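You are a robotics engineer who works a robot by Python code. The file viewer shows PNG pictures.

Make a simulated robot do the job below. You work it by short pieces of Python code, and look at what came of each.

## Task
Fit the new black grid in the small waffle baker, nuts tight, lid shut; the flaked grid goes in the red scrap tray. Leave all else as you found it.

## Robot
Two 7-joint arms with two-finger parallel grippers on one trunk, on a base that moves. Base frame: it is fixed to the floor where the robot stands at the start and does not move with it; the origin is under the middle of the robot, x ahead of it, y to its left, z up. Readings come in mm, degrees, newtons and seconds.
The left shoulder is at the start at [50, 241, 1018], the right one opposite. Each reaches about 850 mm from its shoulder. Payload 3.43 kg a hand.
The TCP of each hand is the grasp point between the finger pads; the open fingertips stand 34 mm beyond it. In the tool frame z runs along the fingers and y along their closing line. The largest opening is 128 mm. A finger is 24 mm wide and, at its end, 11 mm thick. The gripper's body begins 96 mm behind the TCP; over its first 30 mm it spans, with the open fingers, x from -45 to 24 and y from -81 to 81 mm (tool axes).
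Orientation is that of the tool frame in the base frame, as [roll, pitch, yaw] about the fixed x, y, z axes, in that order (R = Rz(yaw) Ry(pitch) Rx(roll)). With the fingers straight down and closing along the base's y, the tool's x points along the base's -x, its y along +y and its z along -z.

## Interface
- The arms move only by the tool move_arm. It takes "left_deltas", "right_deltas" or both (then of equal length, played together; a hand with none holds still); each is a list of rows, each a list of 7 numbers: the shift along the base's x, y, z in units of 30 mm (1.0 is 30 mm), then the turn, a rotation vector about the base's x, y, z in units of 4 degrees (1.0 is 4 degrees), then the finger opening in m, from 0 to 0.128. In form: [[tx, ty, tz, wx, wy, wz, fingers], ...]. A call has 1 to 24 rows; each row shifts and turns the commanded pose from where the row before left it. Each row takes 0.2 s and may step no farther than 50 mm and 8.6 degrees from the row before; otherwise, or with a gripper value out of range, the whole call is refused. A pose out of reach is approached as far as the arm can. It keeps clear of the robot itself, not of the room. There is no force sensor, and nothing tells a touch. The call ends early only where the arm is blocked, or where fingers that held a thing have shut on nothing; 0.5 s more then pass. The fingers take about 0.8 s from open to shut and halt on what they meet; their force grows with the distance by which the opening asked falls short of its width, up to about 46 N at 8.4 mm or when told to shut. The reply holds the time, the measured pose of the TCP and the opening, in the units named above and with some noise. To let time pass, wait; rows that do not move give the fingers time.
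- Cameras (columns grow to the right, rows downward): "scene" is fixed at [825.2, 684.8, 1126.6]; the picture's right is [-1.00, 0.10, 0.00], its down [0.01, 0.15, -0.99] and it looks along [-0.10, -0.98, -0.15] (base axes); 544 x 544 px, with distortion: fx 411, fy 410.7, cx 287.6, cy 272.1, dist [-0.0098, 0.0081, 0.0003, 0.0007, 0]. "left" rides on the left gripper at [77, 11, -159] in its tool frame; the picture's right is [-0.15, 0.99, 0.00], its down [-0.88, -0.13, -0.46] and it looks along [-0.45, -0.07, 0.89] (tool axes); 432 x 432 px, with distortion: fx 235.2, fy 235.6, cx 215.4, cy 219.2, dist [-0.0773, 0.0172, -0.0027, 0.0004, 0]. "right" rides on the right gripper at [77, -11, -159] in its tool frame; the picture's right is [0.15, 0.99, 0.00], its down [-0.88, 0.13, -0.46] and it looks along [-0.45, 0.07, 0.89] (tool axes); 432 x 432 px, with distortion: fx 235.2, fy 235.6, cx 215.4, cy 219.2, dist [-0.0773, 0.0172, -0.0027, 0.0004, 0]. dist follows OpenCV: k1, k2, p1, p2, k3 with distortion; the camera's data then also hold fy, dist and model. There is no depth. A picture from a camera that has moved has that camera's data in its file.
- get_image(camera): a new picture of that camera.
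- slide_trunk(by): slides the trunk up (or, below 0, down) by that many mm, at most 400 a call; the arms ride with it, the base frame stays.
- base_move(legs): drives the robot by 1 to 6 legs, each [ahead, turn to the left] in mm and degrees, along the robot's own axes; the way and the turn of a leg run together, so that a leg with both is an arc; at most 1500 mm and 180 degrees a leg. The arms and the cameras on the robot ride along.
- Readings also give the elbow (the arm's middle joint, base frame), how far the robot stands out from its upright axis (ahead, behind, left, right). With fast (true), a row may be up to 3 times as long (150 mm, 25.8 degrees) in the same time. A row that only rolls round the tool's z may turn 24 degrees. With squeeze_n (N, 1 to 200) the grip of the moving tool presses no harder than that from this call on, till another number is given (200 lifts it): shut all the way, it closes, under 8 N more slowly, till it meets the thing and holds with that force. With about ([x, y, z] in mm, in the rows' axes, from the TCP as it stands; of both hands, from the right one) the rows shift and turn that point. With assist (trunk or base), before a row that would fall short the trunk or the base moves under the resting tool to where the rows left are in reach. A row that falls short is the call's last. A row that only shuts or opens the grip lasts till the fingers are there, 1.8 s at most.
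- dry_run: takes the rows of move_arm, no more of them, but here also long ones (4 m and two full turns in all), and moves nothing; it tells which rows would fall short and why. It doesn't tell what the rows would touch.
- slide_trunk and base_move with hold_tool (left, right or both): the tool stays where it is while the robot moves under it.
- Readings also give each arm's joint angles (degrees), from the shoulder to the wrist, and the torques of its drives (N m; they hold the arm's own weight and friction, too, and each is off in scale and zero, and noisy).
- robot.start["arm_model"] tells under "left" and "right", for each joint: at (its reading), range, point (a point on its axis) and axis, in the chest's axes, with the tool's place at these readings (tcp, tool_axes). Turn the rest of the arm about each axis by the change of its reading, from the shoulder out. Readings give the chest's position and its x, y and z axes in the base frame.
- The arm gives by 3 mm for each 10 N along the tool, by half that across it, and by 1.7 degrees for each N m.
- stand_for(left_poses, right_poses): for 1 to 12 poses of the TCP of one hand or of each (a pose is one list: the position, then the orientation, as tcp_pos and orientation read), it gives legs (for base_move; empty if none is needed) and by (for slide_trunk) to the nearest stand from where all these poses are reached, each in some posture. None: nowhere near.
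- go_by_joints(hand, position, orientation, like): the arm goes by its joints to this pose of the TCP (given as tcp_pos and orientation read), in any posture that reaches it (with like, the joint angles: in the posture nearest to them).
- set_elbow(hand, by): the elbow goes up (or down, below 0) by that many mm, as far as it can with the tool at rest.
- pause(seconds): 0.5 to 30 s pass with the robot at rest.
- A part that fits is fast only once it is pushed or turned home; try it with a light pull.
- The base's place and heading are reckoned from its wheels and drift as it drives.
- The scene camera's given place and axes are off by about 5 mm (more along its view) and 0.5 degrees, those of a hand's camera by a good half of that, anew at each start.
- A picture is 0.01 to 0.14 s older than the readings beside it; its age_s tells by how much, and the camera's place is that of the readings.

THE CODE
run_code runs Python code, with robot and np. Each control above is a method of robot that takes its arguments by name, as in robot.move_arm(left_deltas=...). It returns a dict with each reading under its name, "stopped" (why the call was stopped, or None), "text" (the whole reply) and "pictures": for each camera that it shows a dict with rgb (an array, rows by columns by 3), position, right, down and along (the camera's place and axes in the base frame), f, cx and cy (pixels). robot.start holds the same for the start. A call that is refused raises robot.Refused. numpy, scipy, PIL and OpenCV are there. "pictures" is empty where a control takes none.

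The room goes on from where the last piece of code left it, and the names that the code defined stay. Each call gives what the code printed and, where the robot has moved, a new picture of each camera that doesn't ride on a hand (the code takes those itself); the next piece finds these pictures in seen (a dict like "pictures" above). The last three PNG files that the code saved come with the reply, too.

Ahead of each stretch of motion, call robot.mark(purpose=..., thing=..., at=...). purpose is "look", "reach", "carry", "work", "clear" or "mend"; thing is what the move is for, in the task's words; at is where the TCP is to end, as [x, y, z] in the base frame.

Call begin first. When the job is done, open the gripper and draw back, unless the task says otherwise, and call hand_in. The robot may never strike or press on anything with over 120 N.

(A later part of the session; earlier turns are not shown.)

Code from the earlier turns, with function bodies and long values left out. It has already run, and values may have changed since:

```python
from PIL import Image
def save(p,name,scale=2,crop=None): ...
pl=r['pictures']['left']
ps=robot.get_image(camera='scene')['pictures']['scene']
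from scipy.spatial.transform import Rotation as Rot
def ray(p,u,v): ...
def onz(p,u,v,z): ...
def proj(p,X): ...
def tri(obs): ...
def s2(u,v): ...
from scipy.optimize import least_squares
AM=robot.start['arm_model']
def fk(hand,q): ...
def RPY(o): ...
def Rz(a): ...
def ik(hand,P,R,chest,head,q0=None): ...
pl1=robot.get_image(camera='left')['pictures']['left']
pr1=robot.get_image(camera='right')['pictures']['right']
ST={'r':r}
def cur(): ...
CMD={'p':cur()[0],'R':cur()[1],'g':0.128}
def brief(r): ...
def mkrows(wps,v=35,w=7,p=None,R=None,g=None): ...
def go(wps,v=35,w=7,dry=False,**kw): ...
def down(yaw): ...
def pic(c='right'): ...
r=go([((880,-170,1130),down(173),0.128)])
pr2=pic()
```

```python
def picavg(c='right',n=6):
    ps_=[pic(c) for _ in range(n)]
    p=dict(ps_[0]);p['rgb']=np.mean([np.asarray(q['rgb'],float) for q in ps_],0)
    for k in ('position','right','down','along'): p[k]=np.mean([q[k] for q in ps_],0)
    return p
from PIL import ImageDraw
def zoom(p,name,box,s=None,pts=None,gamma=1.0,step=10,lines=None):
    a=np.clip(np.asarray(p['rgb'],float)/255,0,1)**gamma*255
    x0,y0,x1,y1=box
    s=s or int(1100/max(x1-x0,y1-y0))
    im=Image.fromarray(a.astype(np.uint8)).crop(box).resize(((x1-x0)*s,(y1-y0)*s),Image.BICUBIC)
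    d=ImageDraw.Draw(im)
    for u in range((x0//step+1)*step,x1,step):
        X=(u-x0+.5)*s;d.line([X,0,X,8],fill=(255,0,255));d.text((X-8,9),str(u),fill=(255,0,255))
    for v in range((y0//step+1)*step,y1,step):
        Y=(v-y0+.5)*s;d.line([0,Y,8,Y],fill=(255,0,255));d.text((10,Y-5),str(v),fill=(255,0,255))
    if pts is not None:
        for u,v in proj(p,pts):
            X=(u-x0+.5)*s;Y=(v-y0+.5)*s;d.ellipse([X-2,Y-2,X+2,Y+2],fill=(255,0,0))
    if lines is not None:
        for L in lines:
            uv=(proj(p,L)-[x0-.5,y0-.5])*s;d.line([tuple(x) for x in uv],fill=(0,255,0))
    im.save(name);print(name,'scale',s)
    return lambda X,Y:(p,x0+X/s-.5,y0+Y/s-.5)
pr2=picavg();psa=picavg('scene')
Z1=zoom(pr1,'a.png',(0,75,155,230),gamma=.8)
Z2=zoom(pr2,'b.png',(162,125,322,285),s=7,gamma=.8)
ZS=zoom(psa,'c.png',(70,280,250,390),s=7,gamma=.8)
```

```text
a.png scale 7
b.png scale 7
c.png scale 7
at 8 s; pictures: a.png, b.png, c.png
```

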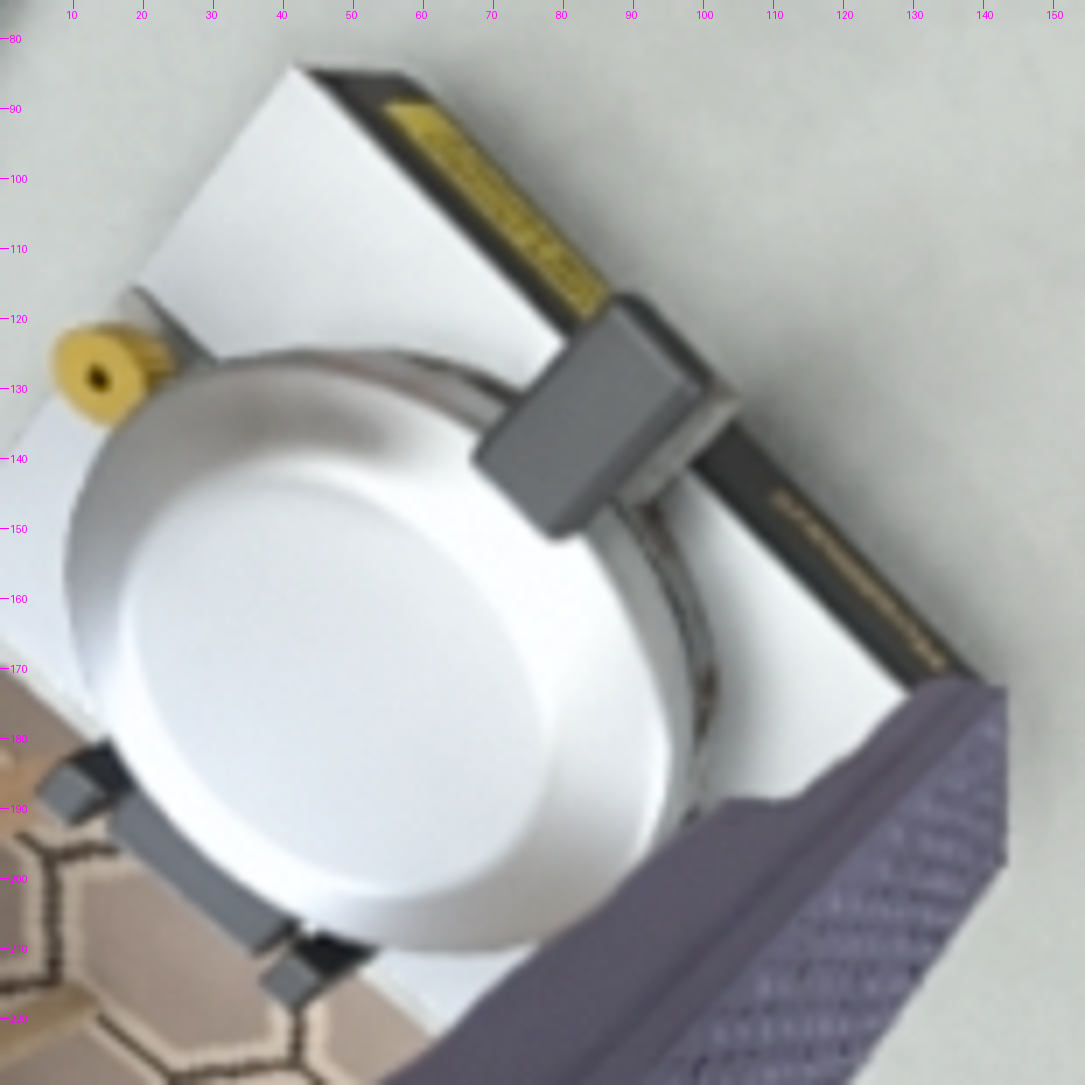

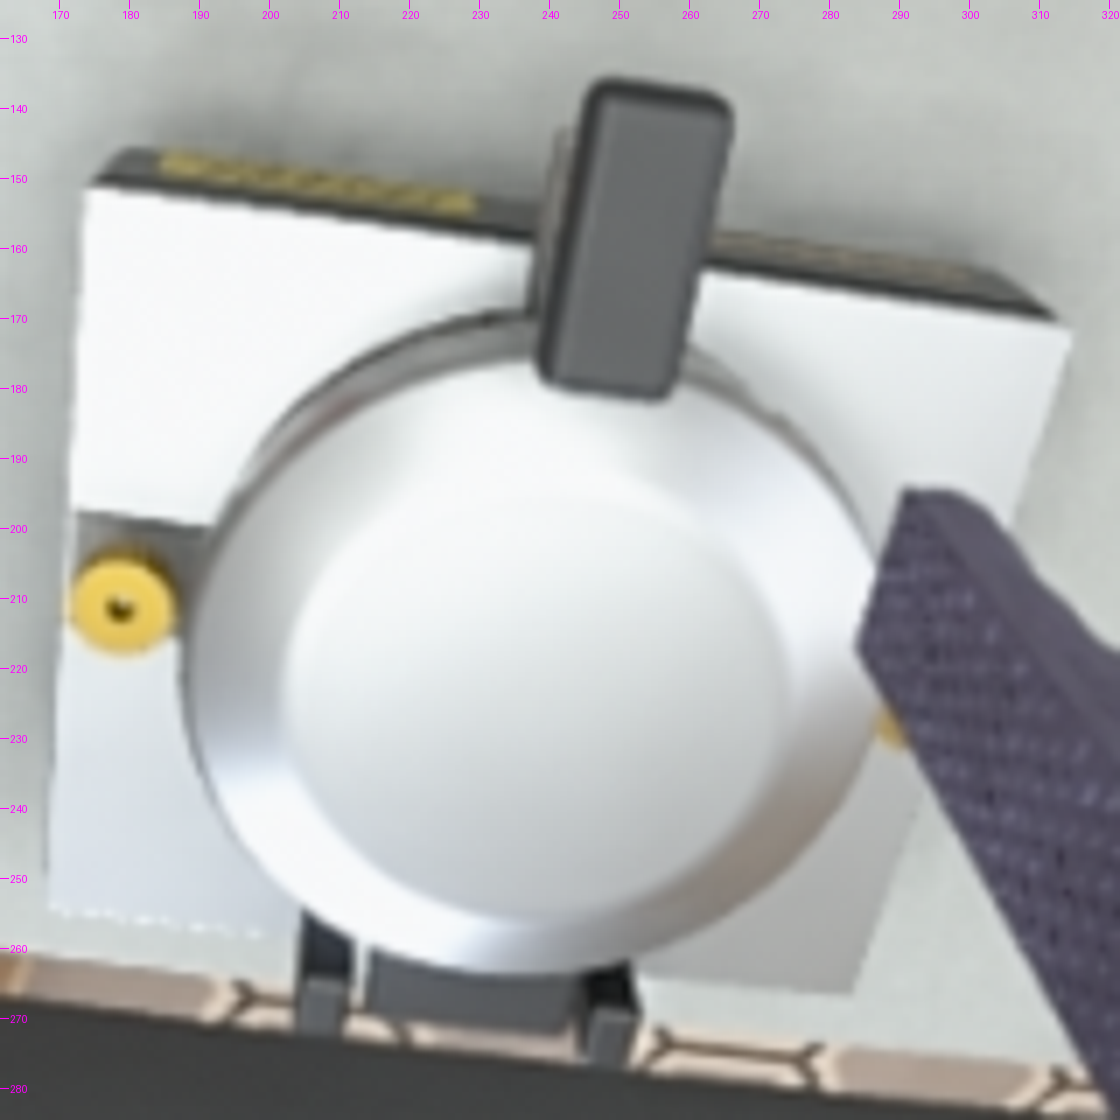

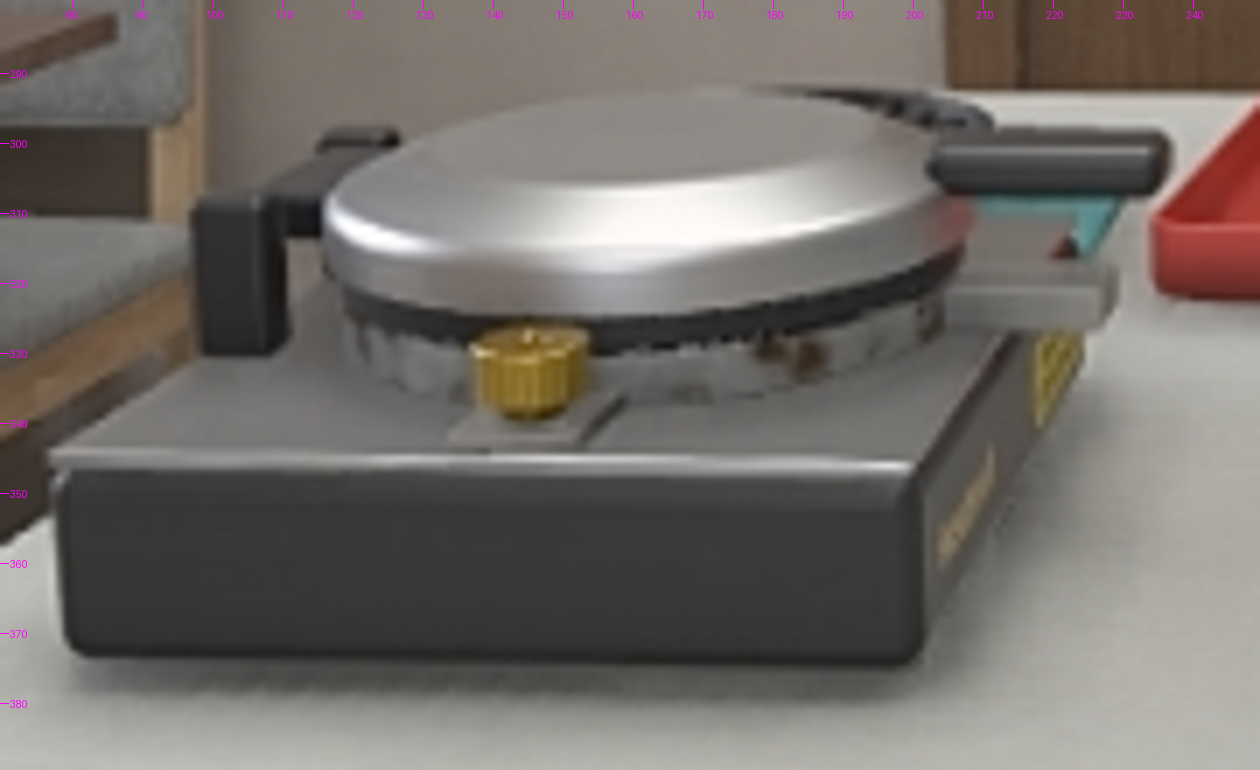

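```python
print('FR corner',tri([Z1(297,66),Z2(86,187)]))
print('FR corner+scene',tri([Z1(297,66),Z2(86,187),ZS(1078,226)]))
print('FL corner',tri([Z2(1073,327),ZS(915,463)]))
print('BL corner',tri([Z2(853,993),ZS(50,455)]))
print('nutR',tri([Z1(98,377),Z2(122,608)]))
print('handle inner R',tri([Z1(478,458),Z2(550,385)]))
print('handle inner L',tri([Z1(553,533),Z2(662,395)]),tri([Z1(553,533),Z2(662,395),ZS(940,147)]))
print('handle outer R',tri([Z1(617,308),Z2(602,95)]))
print('handle outer L',tri([Z1(690,385),Z2(722,113)]),tri([Z1(690,385),Z2(722,113),ZS(1150,147)]))
print('post R',tri([Z1(72,795),Z2(322,1008)]),tri([Z1(72,795),Z2(322,1008),ZS(360,132)]))
print('post L',tri([Z1(294,982),Z2(610,1040)]),tri([Z1(294,982),Z2(610,1040),ZS(235,200)]))
for z in (895,900):
    C=[onz(*Z2(*uv),z) for uv in [(86,187),(1073,327),(853,993),(48,910)]]
    print(z,C,np.mean(C,0),[np.linalg.norm(C[i]-C[i-1]) for i in range(4)],np.degrees(np.arctan2(*(C[1]-C[0])[:2])),np.degrees(np.arctan2(*(C[2]-C[3])[:2])))
for z in (920,925): print('nut',onz(*Z2(122,608),z),np.linalg.norm(onz(*Z2(69,603),z)-onz(*Z2(176,612),z)))
for z in (935,940):
    a,b=onz(*Z2(182,660),z),onz(*Z2(880,720),z);print(a,b,np.linalg.norm(a-b))
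ZN=zoom(pr2,'a.png',(0,125,140,265),gamma=.6)
```

```text
FR corner (array([ 878.9, -241.9,  890.3]), [array([0. , 0.6]), array([-0.3, -0.5])])
FR corner+scene (array([ 879.3, -241. ,  893.8]), [array([-0.9,  1.1]), array([-0.1,  0.1]), array([1.1, 0.5])])
FL corner (array([906.4,   1.6, 897. ]), [array([-0.1,  0.8]), array([0.8, 0.2])])
BL corner (array([1115. ,  -19.7,  896.8]), [array([0.2, 1.7]), array([1.8, 1.2])])
nutR (array([ 976.2, -233.2,  918.6]), [array([-0.1,  0.7]), array([-0.3, -0.7])])
handle inner R (array([ 907.3, -133.9,  943.6]), [array([-0.3,  1.3]), array([-0.6, -1.4])])
handle inner L (array([ 909.1, -109. ,  944.5]), [array([-0.2,  1. ]), array([-0.4, -1.1])]) (array([ 908.6, -109. ,  949.7]), [array([-1.5,  1.4]), array([ 0.2, -0.4]), array([1.4, 0.9])])
handle outer R (array([ 847.8, -126.9,  944.1]), [array([-0. ,  0.3]), array([-0.1, -0.3])])
handle outer L (array([ 850. , -102.6,  945.9]), [array([-0. ,  0.4]), array([-0.2, -0.5])]) (array([ 850.4, -102.6,  950.2]), [array([-1.3,  0.9]), array([0.3, 0.2]), array([1.4, 0.7])])
post R (array([1087.2, -181.3,  934.3]), [array([-0.4,  0.8]), array([-0.2, -0.9])]) (array([1085.1, -180.1,  940.6]), [array([-1.8,  1.5]), array([0.4, 0.3]), array([1.9, 1.6])])
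post L (array([1094.6, -102. ,  936. ]), [array([-0.5,  0.9]), array([-0.2, -1.1])]) (array([1095. , -101.7,  939.2]), [array([-1.5,  1.7]), array([0.1, 0.1]), array([2.1, 1.6])])
895 [array([ 878.9, -240.6,  895. ]), array([905.5,   2.2, 895. ]), array([1112.1,  -20.2,  895. ]), array([1087.2, -262.7,  895. ])] [ 995.9 -130.3  895. ] [np.float64(209.5348141566431), np.float64(244.26455727402285), np.float64(207.74817387595738), np.float64(243.72697234404646)] 6.268760951714277 5.849039484826154
900 [array([ 877.9, -239.7,  900. ]), array([904.2,   0. , 900. ]), array([1108.2,  -22.2,  900. ]), array([1083.6, -261.6,  900. ])] [ 993.5 -130.9  900. ] [np.float64(206.89450651858044), np.float64(241.18662686482395), np.float64(205.1303793462704), np.float64(240.6558159385015)] 6.268760951714253 5.8490394848261555
nut [ 977.  -232.5  920. ] 26.726045290963118
nut [ 974.6 -231.7  925. ] 26.366631018626325
[ 983.4 -216.1  935. ] [995.7 -42.9 935. ] 173.59182008739248
[ 980.9 -215.5  940. ] [993.  -44.8 940. ] 171.1591992902037
a.png scale 7
at 8 s; pictures: a.png
```

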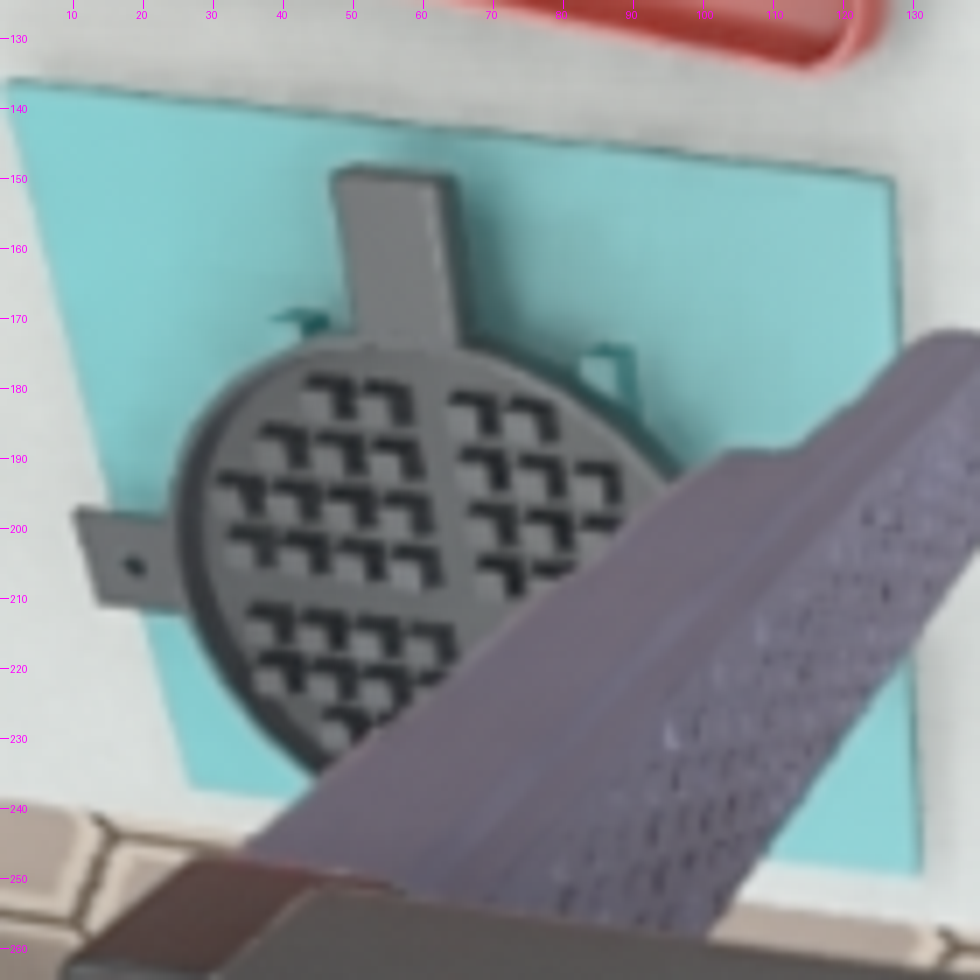

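```python
HEAD=-6.3
U=Rz(HEAD)[:,0];W=Rz(HEAD)[:,1];Z=np.array([0,0,1.])
def Rp(pitch,head=None): return Rz(HEAD if head is None else head)@Rot.from_euler('y',-(90-pitch),degrees=True).as_matrix()@down(180)
G=np.array([862,-116.2,939.])
H=np.array([1090.5,-141.3,930.])
R0=Rp(55)
def lidpt(P,a): return H+Rot.from_rotvec(W*np.radians(a)).apply(P-H)
pre=G-75*R0[:,2]
wps=[(pre,R0,0.06,200,90),(G-20*R0[:,2],R0,0.06,200)]+[(lidpt(G,a)-20*R0[:,2],R0,0.06,200) for a in range(10,121,10)]
go(wps,dry=True)
robot.mark(purpose='reach',thing='lid handle',at=list(G-20*R0[:,2]))
go([(pre,R0,0.06)],v=28,w=5)
pr3=picavg();save(pr3,'r.png',2.5)
```

```text
14 right hand would fall short: row 1, 14 (row 1: joint 4 at its end (1 is at the shoulder); short by 9.0 mm and 2.0 degrees; the last pose is in reach with the trunk moved by 50.0 mm; with assist the robot looks for a place from which the rows are in reach)
t 10.5 pos [821.3, -114.3, 1005.1] ori [180.0, 33.6, 173.8] grip 60.7 stopped None
  q [143.0, 93.6, -129.8, 144.0, -115.3, 101.2, -91.3] tau [4.37, -6.21, 4.99, -0.9, -0.5, 0.03, -0.1] chest [291.9, 12.7, 1157.5] cmd [ 819.2 -111.5 1000.4]
at 10 s; pictures: scene, r.png
```

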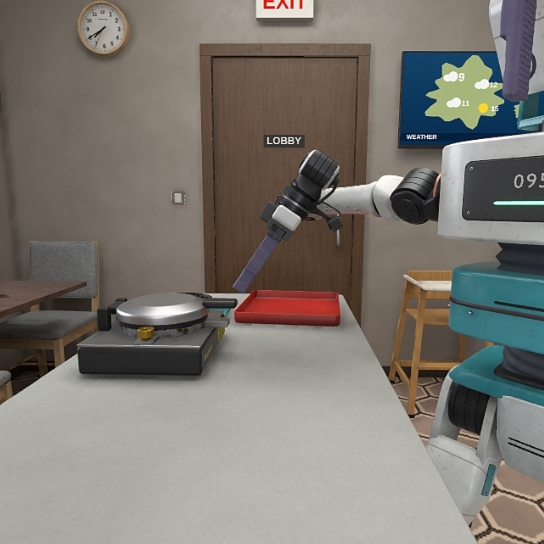

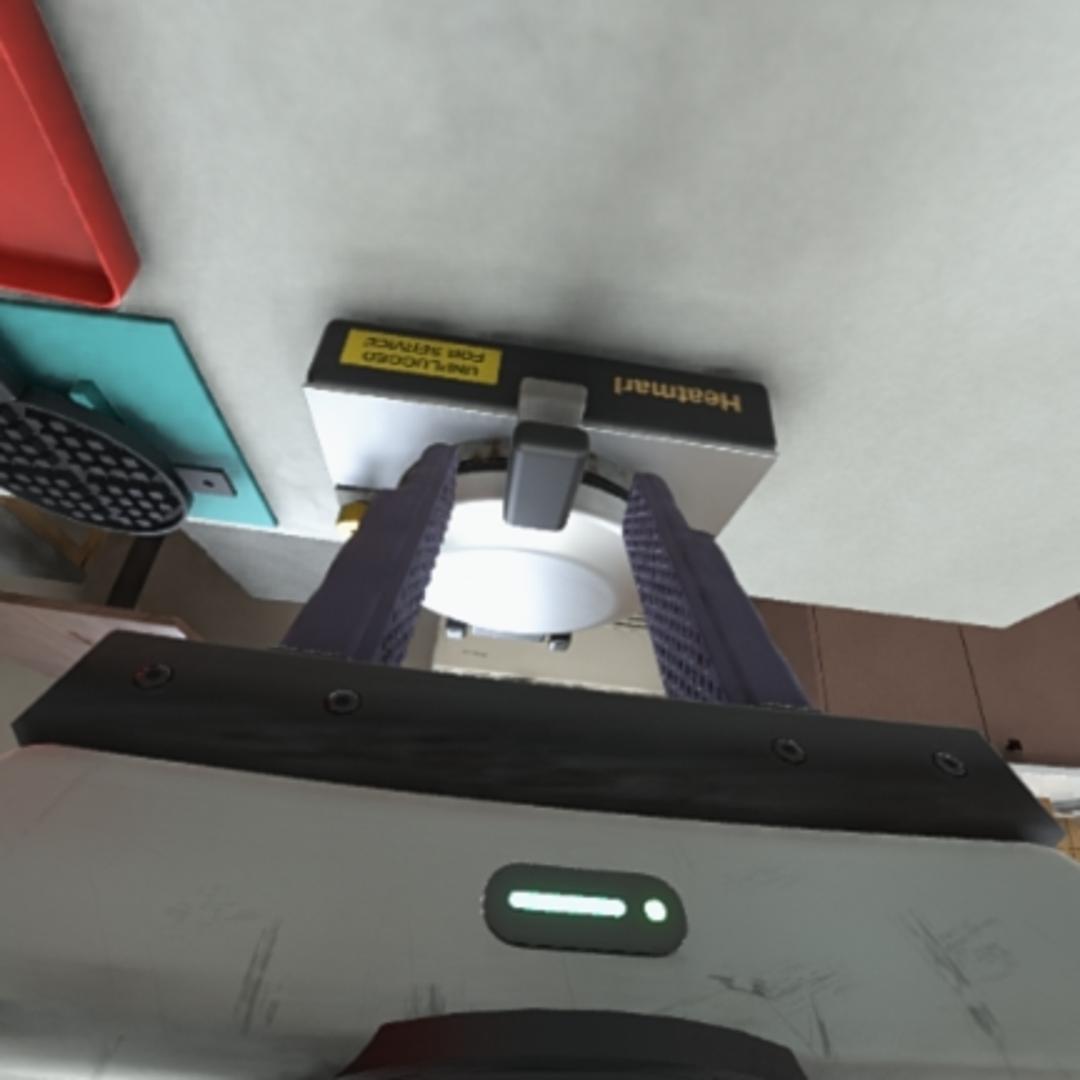

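```python
print(ST['r']['text'])
ps3=picavg('scene')
def toolpts(r,L):
    p=np.array(r['right_tcp_pos']);R=RPY(r['right_orientation']);return [p+R@np.array(x,float) for x in L]
def tips(r):
    g=r['right_grip_width']/2
    return toolpts(r,[(x,y,34) for x in(-12,12) for y in (-g-11,-g,g,g+11)])
r3=ST['r']
Z3=zoom(pr3,'a.png',(115,115,320,270),s=6,gamma=.7,pts=tips(r3))
ZS3=zoom(ps3,'b.png',(190,250,290,340),s=10,gamma=.7,pts=tips(r3))
Z3n=zoom(pr3,'c.png',(0,110,120,230),s=8,gamma=.6)
```

```text
clock: 10.5
left_tcp_pos: [579.1, 423.4, 1250.3]
left_orientation: [179.9, 0.0, -143.3]
left_grip_width: 128.2
left_joint angles: [130.3, 21.5, -95.2, 62.2, -59.9, 115.4, -134.1]
left_joint torques: [15.8, 2.66, 5.12, -2.75, 0.19, -0.12, -0.05]
left_elbow: [314.7, 447.1, 1345.2]
right_tcp_pos: [821.3, -114.3, 1005.1]
right_orientation: [180.0, 33.6, 173.8]
right_grip_width: 60.7
right_joint angles: [143.0, 93.6, -129.8, 144.0, -115.3, 101.2, -91.3]
right_joint torques: [4.37, -6.21, 4.99, -0.9, -0.5, 0.03, -0.1]
right_elbow: [669.6, -393.7, 1146.6]
right hand out of reach, approached as far as the arm can: row 8 (row 8: joint 4 at its end (1 is at the shoulder); short by 7.0 mm and 2.0 degrees)
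right joints allow a turn about the tool's z of: [260.0, -80.0]
trunk travel left (down, up): [-329.0, 72.0]
robot x, y, heading: [291.0, 12.6, 36.7]
stands out: [523.0, 280.0, 402.0, 615.0]
chest position: [291.9, 12.7, 1157.5]
chest axes: [[0.8019, 0.5975, -0.0001], [-0.5975, 0.8019, 0.0001], [0.0001, 0.0, 1.0]]
a.png scale 6
b.png scale 10
c.png scale 8
at 10 s; pictures: a.png, b.png, c.png
```

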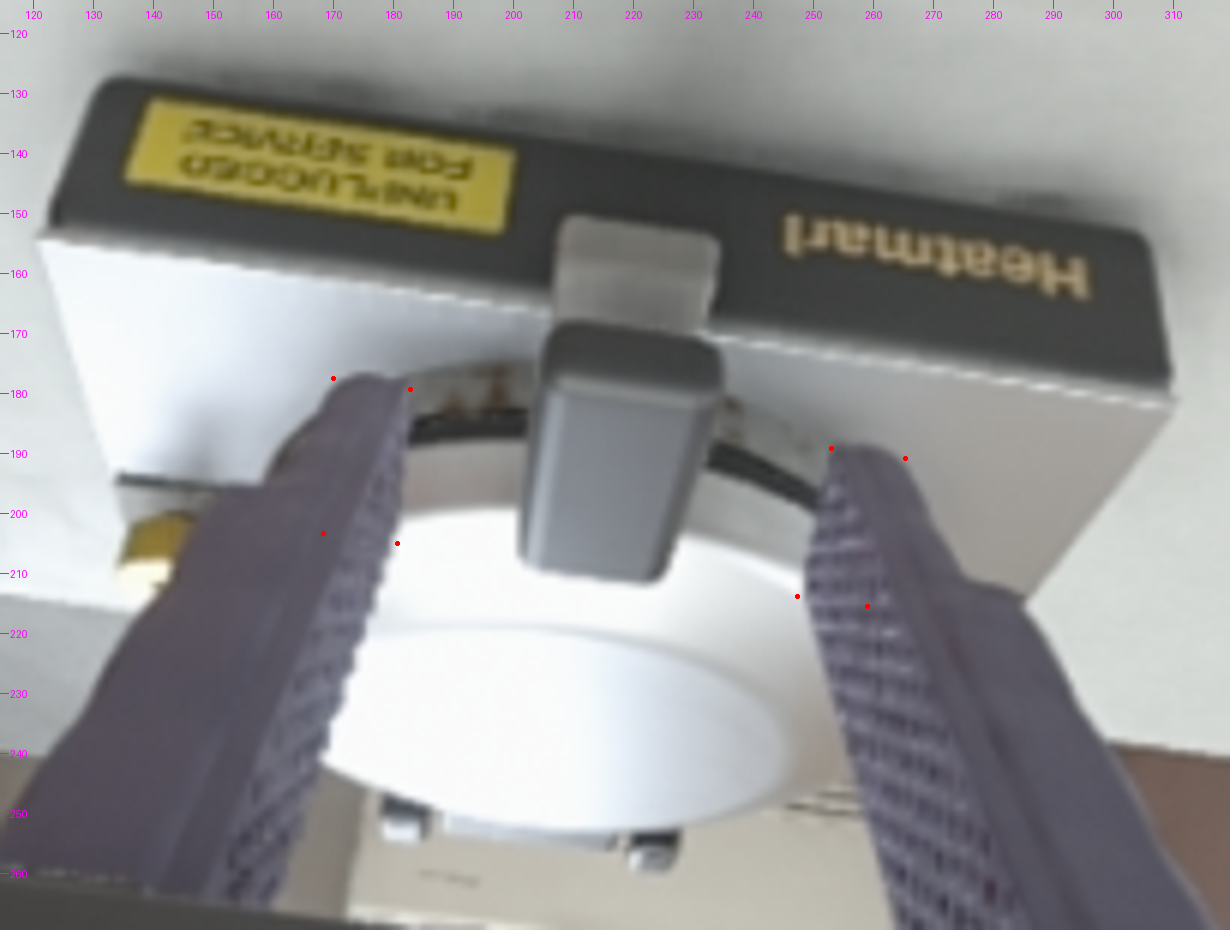

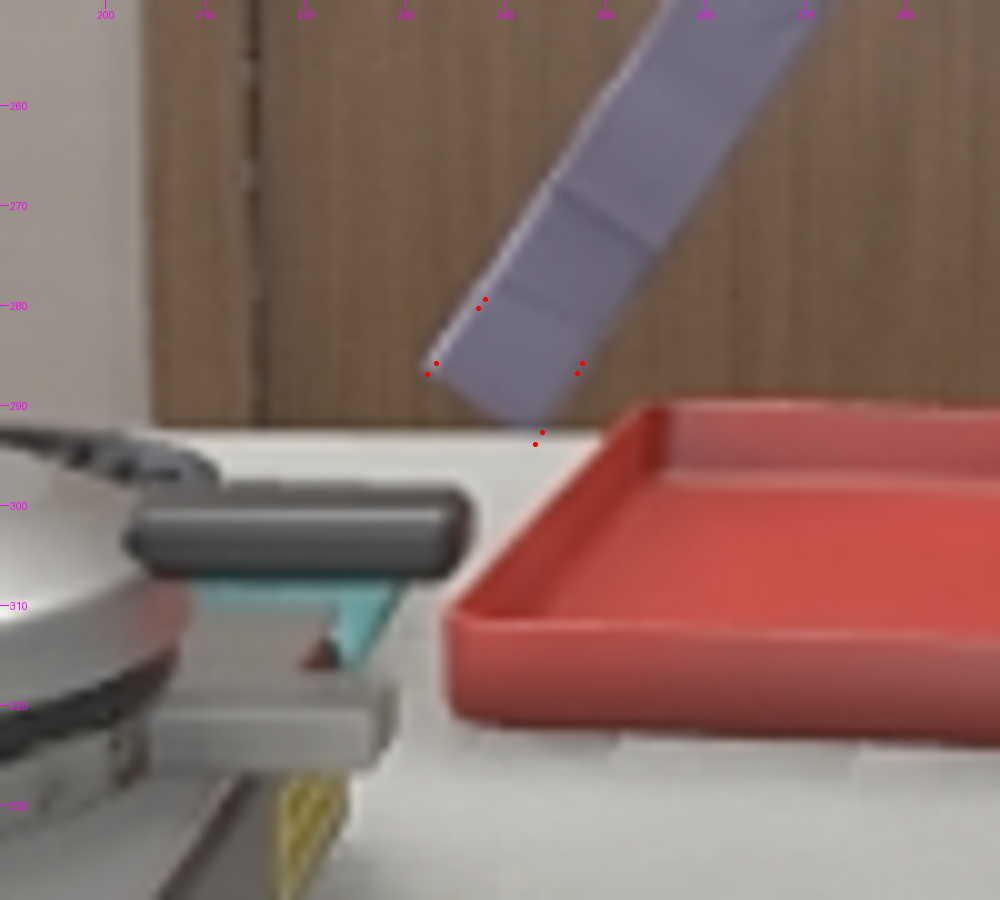

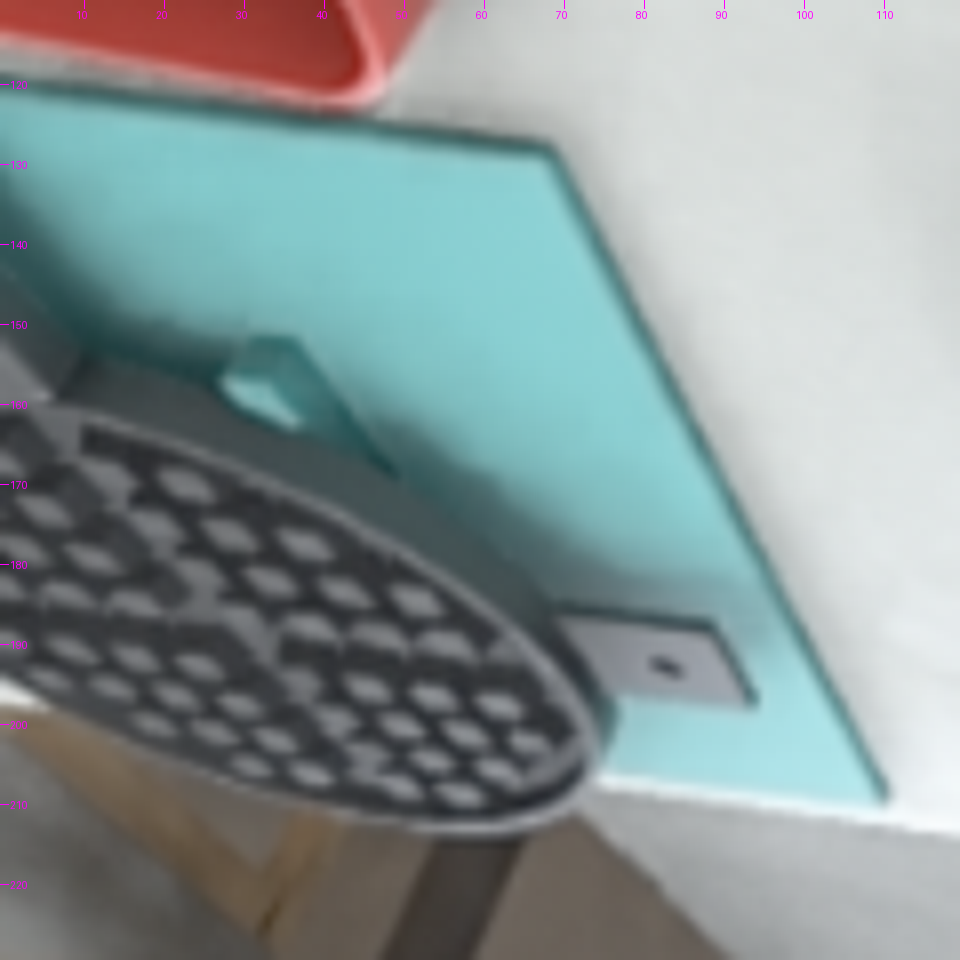

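```python
OBS={};KN=[]
def ob(n,*o): OBS.setdefault(n,[]).extend(o)
ob('FR',Z1(297,66),Z2(86,187),Z3(38,238))
ob('FL',Z2(1073,327),ZS(915,463),Z3(1176,409))
ob('BL',Z2(853,993),ZS(50,455))
ob('nutR',Z1(98,377),Z2(122,608))
ob('hIR',Z1(478,458),Z2(552,385),Z3(535,568))
ob('hIL',Z1(553,533),Z2(662,395),ZS(940,147),Z3(657,584))
ob('hOR',Z1(617,308),Z2(602,95),Z3(556,390))
ob('hOL',Z1(690,385),Z2(722,113),ZS(1150,147),Z3(706,412))
ob('postR',Z1(72,795),Z2(322,1008),ZS(360,132),Z3(406,828))
ob('postL',Z1(294,982),Z2(610,1040),ZS(235,200),Z3(650,858))
ob('tealFL',ZN(891,182),Z3n(550,156))
ob('tealBL',ZN(919,874),Z3n(884,804))
ob('lab1',Z1(383,105),Z3(123,181),Z2(158,172))
ob('lab2',Z1(430,104),Z3(150,98))
ob('lab3',Z1(587,320),Z3(503,234),Z2(473,215))
ob('lab4',Z1(612,295),Z3(516,151))
g=r3['right_grip_width']/2
for L,o in [((12,-g,34),Z3(408,380)),((12,g,34),Z3(833,444)),((-12,g,34),Z3(804,585)),((-12,g+11,34),ZS3(423,370)),((12,g+11,34),ZS3(533,437))]:
    KN.append((toolpts(r3,[L])[0],o))
CAL=np.zeros(12)
def cor(p,c=None):
    c=CAL if c is None else c
    if p.get('cor'): return p
    c=c[6:12] if p['f']>300 else c[:6]
    M=np.array([p['right'],p['down'],p['along']]).T
    u_,_,vt=np.linalg.svd(M);M=u_@vt
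    q=dict(p);q['position']=np.array(p['position'])+M@c[:3];M=M@Rot.from_rotvec(np.radians(c[3:])).as_matrix()
    q['right'],q['down'],q['along']=M.T;q['cor']=True;return q
PT={}
def BA(show=True):
    global CAL
    names=[n for n in OBS if len(OBS[n])>1]
    x0=np.r_[CAL,np.concatenate([tri(OBS[n])[0] for n in names])]
    sig=np.array([2,2,3,.25,.25,.25,5,5,9,.5,.5,.5])
    def f(x):
        res=[x[:12]/sig];cache={}
        def cp(p):
            if id(p) not in cache: cache[id(p)]=cor(p,x[:12])
            return cache[id(p)]
        for i,n in enumerate(names):
            for p,u,v in OBS[n]: res.append((proj(cp(p),x[12+3*i:15+3*i])[0]-[u,v])/.4)
        for X,(p,u,v) in KN: res.append((proj(cp(p),X)[0]-[u,v])/.7)
        return np.concatenate(res)
    s=least_squares(f,x0,loss='soft_l1');CAL=s.x[:12]
    print('cal',np.round(CAL,2).tolist(),'rms',np.sqrt(np.mean(s.fun**2)))
    for i,n in enumerate(names):
        PT[n]=s.x[12+3*i:15+3*i]
        if show: print(n,PT[n],[np.round(proj(cor(p),PT[n])[0]-[u,v],1).tolist() for p,u,v in OBS[n]])
    print([np.round(proj(cor(p),X)[0]-[u,v],1).tolist() for X,(p,u,v) in KN])
BA()
def cz(o,z): return onz(cor(o[0]),o[1],o[2],z)
print(np.degrees(np.arctan2(*(PT['FL']-PT['FR'])[:2])))
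```

```text
cal [0.02, 0.28, -3.83, -0.32, -0.22, -0.25, 0.39, -0.98, 3.72, -0.05, -0.03, -0.45] rms 1.7475753317094922
FR [ 880.5 -242.8  896.6] [[-0.1, -0.3], [0.1, 0.1], [0.1, -0.0]]
FL [906.3   0.6 897.5] [[-0.1, 0.1], [-0.2, -0.3], [0.2, -0.3]]
BL [1115.5  -20.4  896.6] [[0.0, 0.3], [0.1, 0.1]]
nutR [ 978.2 -234.2  923.9] [[0.0, -0.0], [0.0, 0.0]]
hIR [ 908.9 -134.1  949.6] [[-0.1, 1.0], [0.1, -0.3], [-0.3, -0.1]]
hIL [ 910.2 -109.7  950.3] [[-0.0, 0.4], [0.3, -0.2], [-0.0, 0.1], [-0.5, -0.0]]
hOR [ 848.4 -128.1  952.2] [[-0.5, -0.7], [0.7, 0.3], [0.1, -0.2]]
hOL [ 851.7 -103.5  951.5] [[-0.2, -0.0], [0.5, 0.8], [0.3, -0.2], [-0.1, -0.4]]
postR [1088.  -181.9  941. ] [[-0.3, -0.1], [0.2, -0.4], [-0.1, 0.1], [0.0, 0.2]]
postL [1097.4 -103.   940. ] [[-0.2, 0.1], [-0.3, -0.4], [-0.1, -0.1], [0.5, 0.0]]
tealFL [ 891.3 -342.3  844. ] [[0.0, 0.0], [-0.0, -0.0]]
tealBL [1117.4 -365.4  845. ] [[-0.3, -0.1], [0.3, 0.1]]
lab1 [ 879.4 -228.2  880.1] [[-0.1, -0.2], [0.5, 0.0], [-0.3, -0.1]]
lab2 [ 880.9 -230.5  852.6] [[0.1, 0.0], [-0.1, 0.0]]
lab3 [ 887.4 -149.4  880.8] [[2.0, 1.9], [-1.3, 0.1], [-0.0, -0.2]]
lab4 [ 870.4 -145.4  874.1] [[6.1, 0.1], [-0.3, 0.1]]
[[2.1, 0.5], [0.1, -0.2], [-0.8, 0.6], [0.1, 0.2], [-0.1, 0.6]]
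6.059395564739065
at 10 s; pictures: none, as the robot has not moved
```

```python
OBS['lab3'].pop(0);del OBS['lab4'];BA()
HEAD=-6.1;U=Rz(HEAD)[:,0];W=Rz(HEAD)[:,1]
G=np.array([864,-117.3,944.]);H=np.array([1092.7,-142.4,933.]);R0=Rp(55)
CMD['p'],CMD['R']=cur()
go([(G-20*R0[:,2],R0,0.046)],v=18)
p=pic();save(p,'r.png',2)
```

```text
cal [-0.02, 0.4, -4.34, -0.31, -0.23, -0.21, 0.19, -0.94, 3.88, -0.04, -0.01, -0.41] rms 0.7454822323851787
FR [ 880.3 -243.1  896.7] [[-0.0, -0.2], [0.0, 0.1], [0.1, 0.0]]
FL [906.3   0.6 897.6] [[-0.1, 0.1], [-0.2, -0.3], [0.1, -0.3]]
BL [1115.4  -20.6  896.9] [[0.0, 0.2], [0.1, 0.1]]
nutR [ 977.6 -234.3  924.9] [[-0.0, 0.0], [-0.0, -0.0]]
hIR [ 908.9 -134.3  949.8] [[0.1, 1.2], [0.0, -0.2], [-0.3, -0.0]]
hIL [ 910.2 -109.9  950.5] [[0.0, 0.5], [0.2, -0.2], [-0.0, 0.1], [-0.6, 0.0]]
hOR [ 848.3 -128.2  952.3] [[-0.4, -0.6], [0.6, 0.3], [0.0, -0.1]]
hOL [ 851.6 -103.6  951.7] [[-0.0, 0.1], [0.4, 0.7], [0.3, -0.2], [-0.2, -0.3]]
postR [1087.9 -182.2  941.2] [[-0.2, 0.0], [0.1, -0.4], [-0.1, 0.1], [-0.0, 0.2]]
postL [1097.4 -103.4  940.3] [[-0.1, 0.2], [-0.4, -0.5], [-0.1, -0.1], [0.4, 0.1]]
tealFL [ 891.1 -342.6  843.8] [[-0.0, -0.0], [0.0, 0.0]]
tealBL [1117.5 -366.   844.7] [[-0.3, -0.1], [0.3, 0.1]]
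lab1 [ 879.2 -228.5  880.2] [[-0.0, -0.1], [0.4, 0.1], [-0.4, -0.1]]
lab2 [ 880.7 -230.8  852.6] [[0.2, 0.1], [-0.1, 0.0]]
lab3 [ 888.1 -148.4  879.7] [[-0.3, -0.1], [0.5, 0.1]]
[[2.3, 0.5], [0.0, -0.3], [-0.8, 0.5], [0.1, 0.3], [-0.1, 0.7]]
t 11.6 pos [855.2, -117.0, 960.4] ori [-179.9, 34.9, 173.5] grip 46.3 stopped None
  q [125.0, 93.7, -124.8, 139.3, -126.2, 91.0, -91.6] tau [4.75, -4.39, 5.16, 0.55, -0.64, 0.04, -0.09] chest [291.8, 12.8, 1157.4] cmd [ 852.6 -116.1  960.4]
at 12 s; pictures: scene, r.png
```

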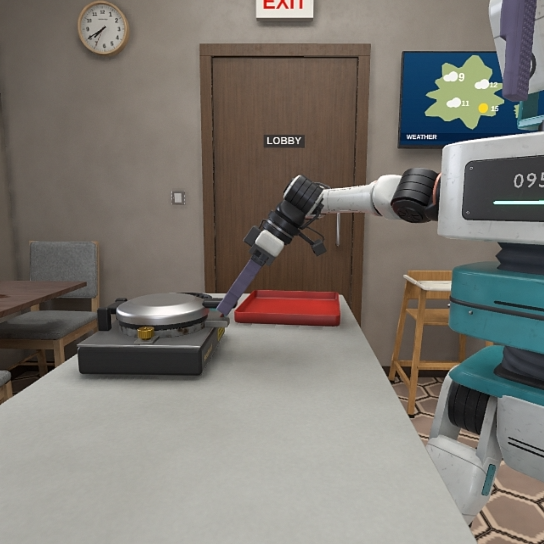

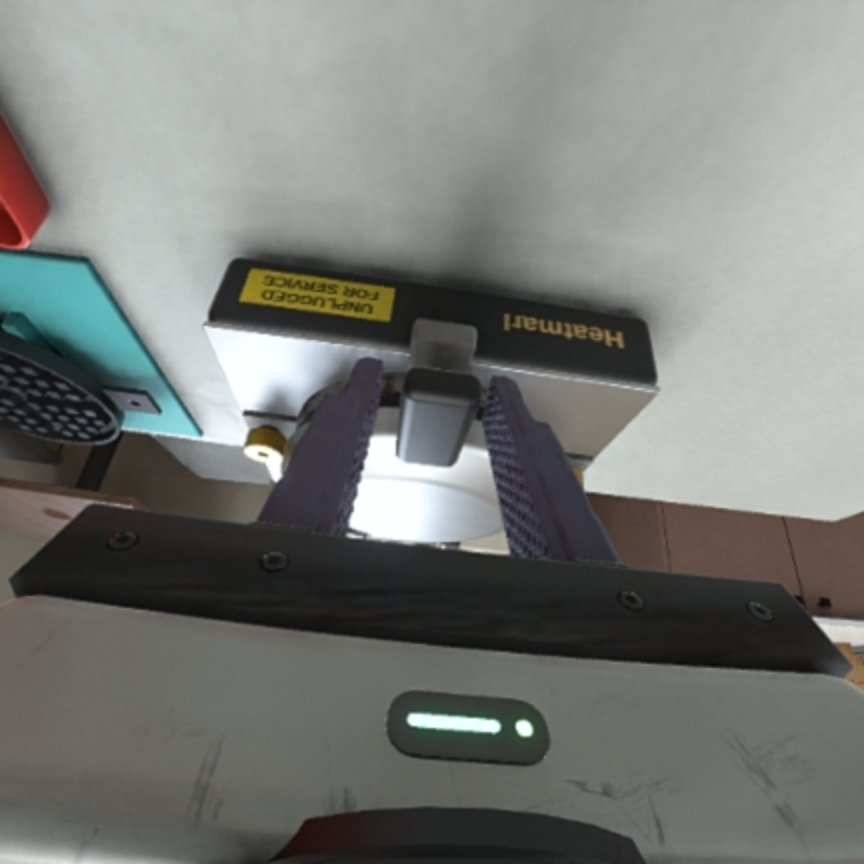

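```python
pr4=picavg();r4=ST['r'];ps4=picavg('scene')
CMD['p'],CMD['R']=cur()
G2=G+2*U+1.0*W
arc=lambda a0,a1,st:[(lidpt(G2,a)-20*R0[:,2],R0,0.0,45) for a in np.arange(a0+st,a1+st/2,st)]
rows=mkrows([(G2-20*R0[:,2],R0,0.046)]+arc(0,112,5.6))[0]
t=robot.dry_run(right_deltas=rows)['text'];print(t)
if 'short' not in t:
    robot.mark(purpose='work',thing='lid',at=list(lidpt(G2,100)-20*R0[:,2]))
    go([(G2-20*R0[:,2],R0,0.04),(None,None,0.0)],squeeze_n=12)
    go(arc(0,4,2)+arc(4,60,4))
    p=pic();save(p,'r.png',2);ps5=picavg('scene');r5=ST['r']
    zoom(ps5,'b.png',(60,150,260,350),s=5,gamma=.8,pts=tips(r5)+[lidpt(PT[k],60) for k in('hOL','hIL')]+[H+50*W])
```

```text
every row is in reach
t 13.3 pos [853.7, -116.5, 960.8] ori [-179.9, 34.8, 173.8] grip 31.9 stopped None
  q [124.9, 93.4, -124.8, 139.5, -126.1, 91.1, -91.2] tau [4.02, -5.42, 5.09, 0.17, -0.7, 0.06, -0.13] chest [291.7, 12.9, 1157.4] cmd [ 854.7 -115.3  960.4]
t 17.0 pos [975.1, -127.2, 1156.1] ori [-179.9, 34.3, 173.8] grip 31.9 stopped None
  q [133.6, 76.5, -104.2, 101.5, -106.5, 100.8, -120.1] tau [8.15, -8.2, 6.87, -1.32, -1.3, -1.31, -0.22] chest [291.5, 12.6, 1157.4] cmd [ 977.6 -128.4 1152.4]
b.png scale 5
at 17 s; pictures: scene, r.png, b.png
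```

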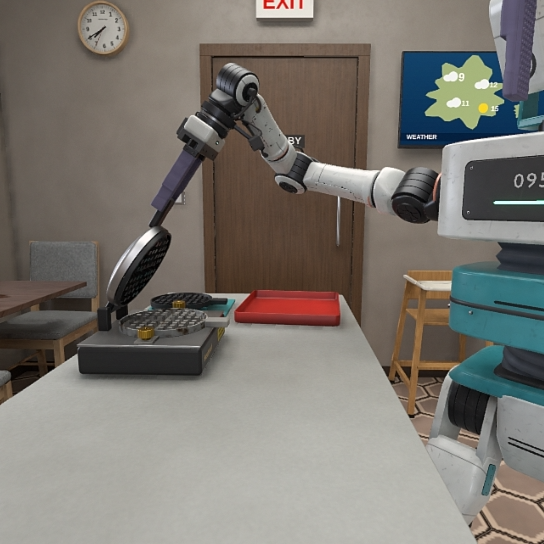

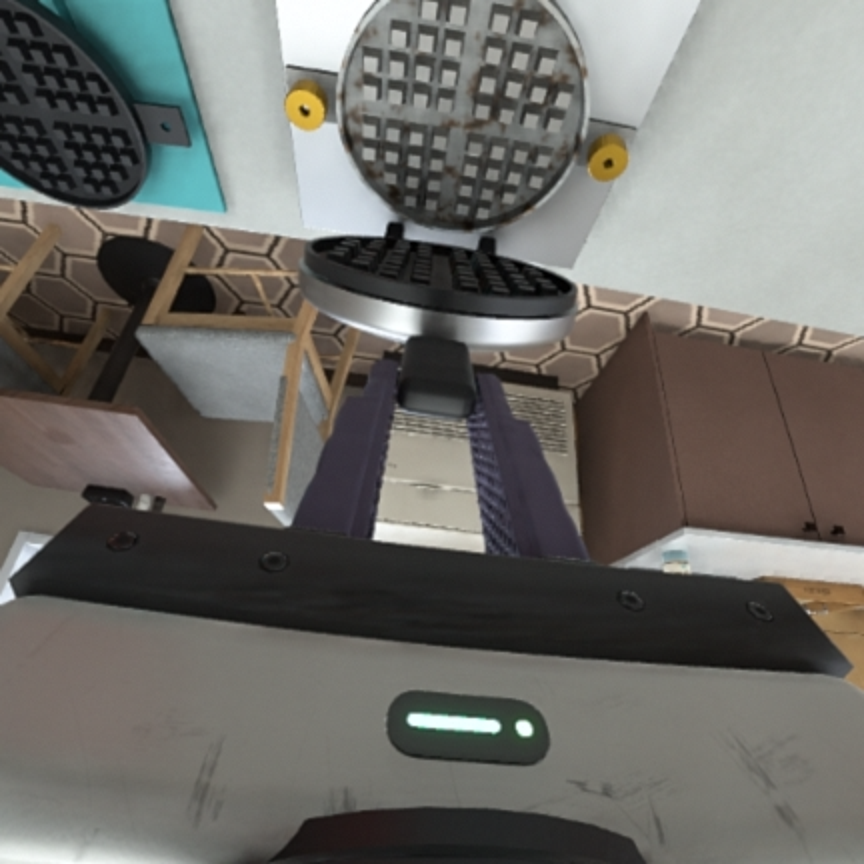

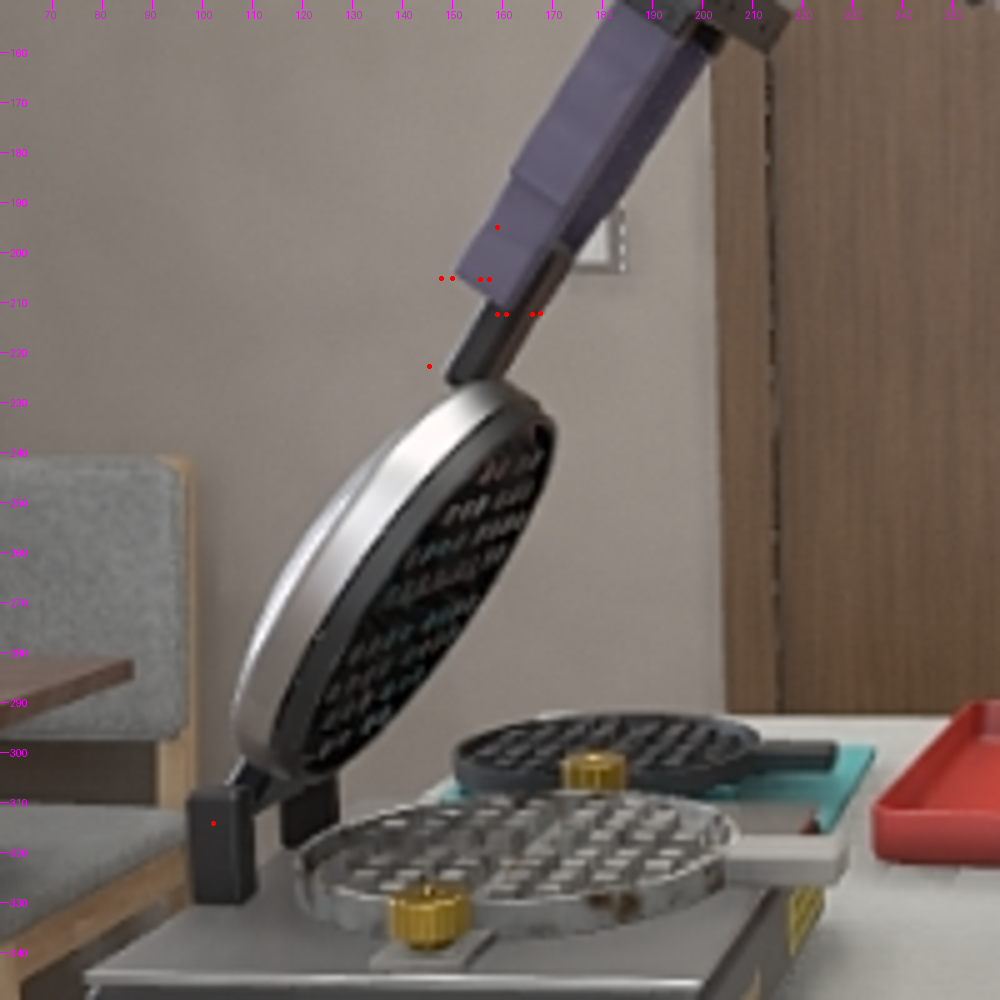

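```python
pr5=picavg()
Z5=zoom(pr5,'a.png',(130,0,330,140),s=6,gamma=.8)
# actual pinch point now
Gc=toolpts(r5,[(8,0,22)])[0]
rel=Gc-H;print(Gc,np.hypot(rel@U,rel[2]),np.degrees(np.arctan2(rel[2],-rel@U)),rel@W)
Gc=CMD['p']+CMD['R']@np.array([8,0,22.])+np.array([-1,0,1.5])
wps=[]
for da in np.arange(3,30.1,3):
    R=Rp(min(55+da,70));wps.append((lidpt(Gc,da)-R@np.array([8,0,22.]),R,0.0,45))
t=robot.dry_run(right_deltas=mkrows(wps)[0])['text'];print(t)
if 'short' not in t:
    go(wps,squeeze_n=22)
    p=pic();save(p,'r.png',2);ps6=picavg('scene');r6=ST['r']
    zoom(cor(ps6),'b.png',(40,130,260,350),s=5,gamma=.8,pts=tips(r6)+[lidpt(PT[k],87) for k in('hOL','hIL')]+[H+50*W])
```

```text
a.png scale 6
[ 980.9 -127.9 1133.4] 229.96131094522863 60.636658552204 2.5687814954048256
every row is in reach
t 19.3 pos [1092.6, -142.7, 1187.3] ori [180.0, 19.5, 173.8] grip 32.1 stopped None
  q [125.2, 47.2, -107.0, 33.8, -93.8, 97.1, -155.4] tau [11.84, -7.88, 3.98, 1.41, 0.77, -1.53, -0.14] chest [291.4, 13.1, 1157.0] cmd [1095.9 -141.2 1183.6]
b.png scale 5
at 19 s; pictures: scene, a.png, r.png, b.png
```

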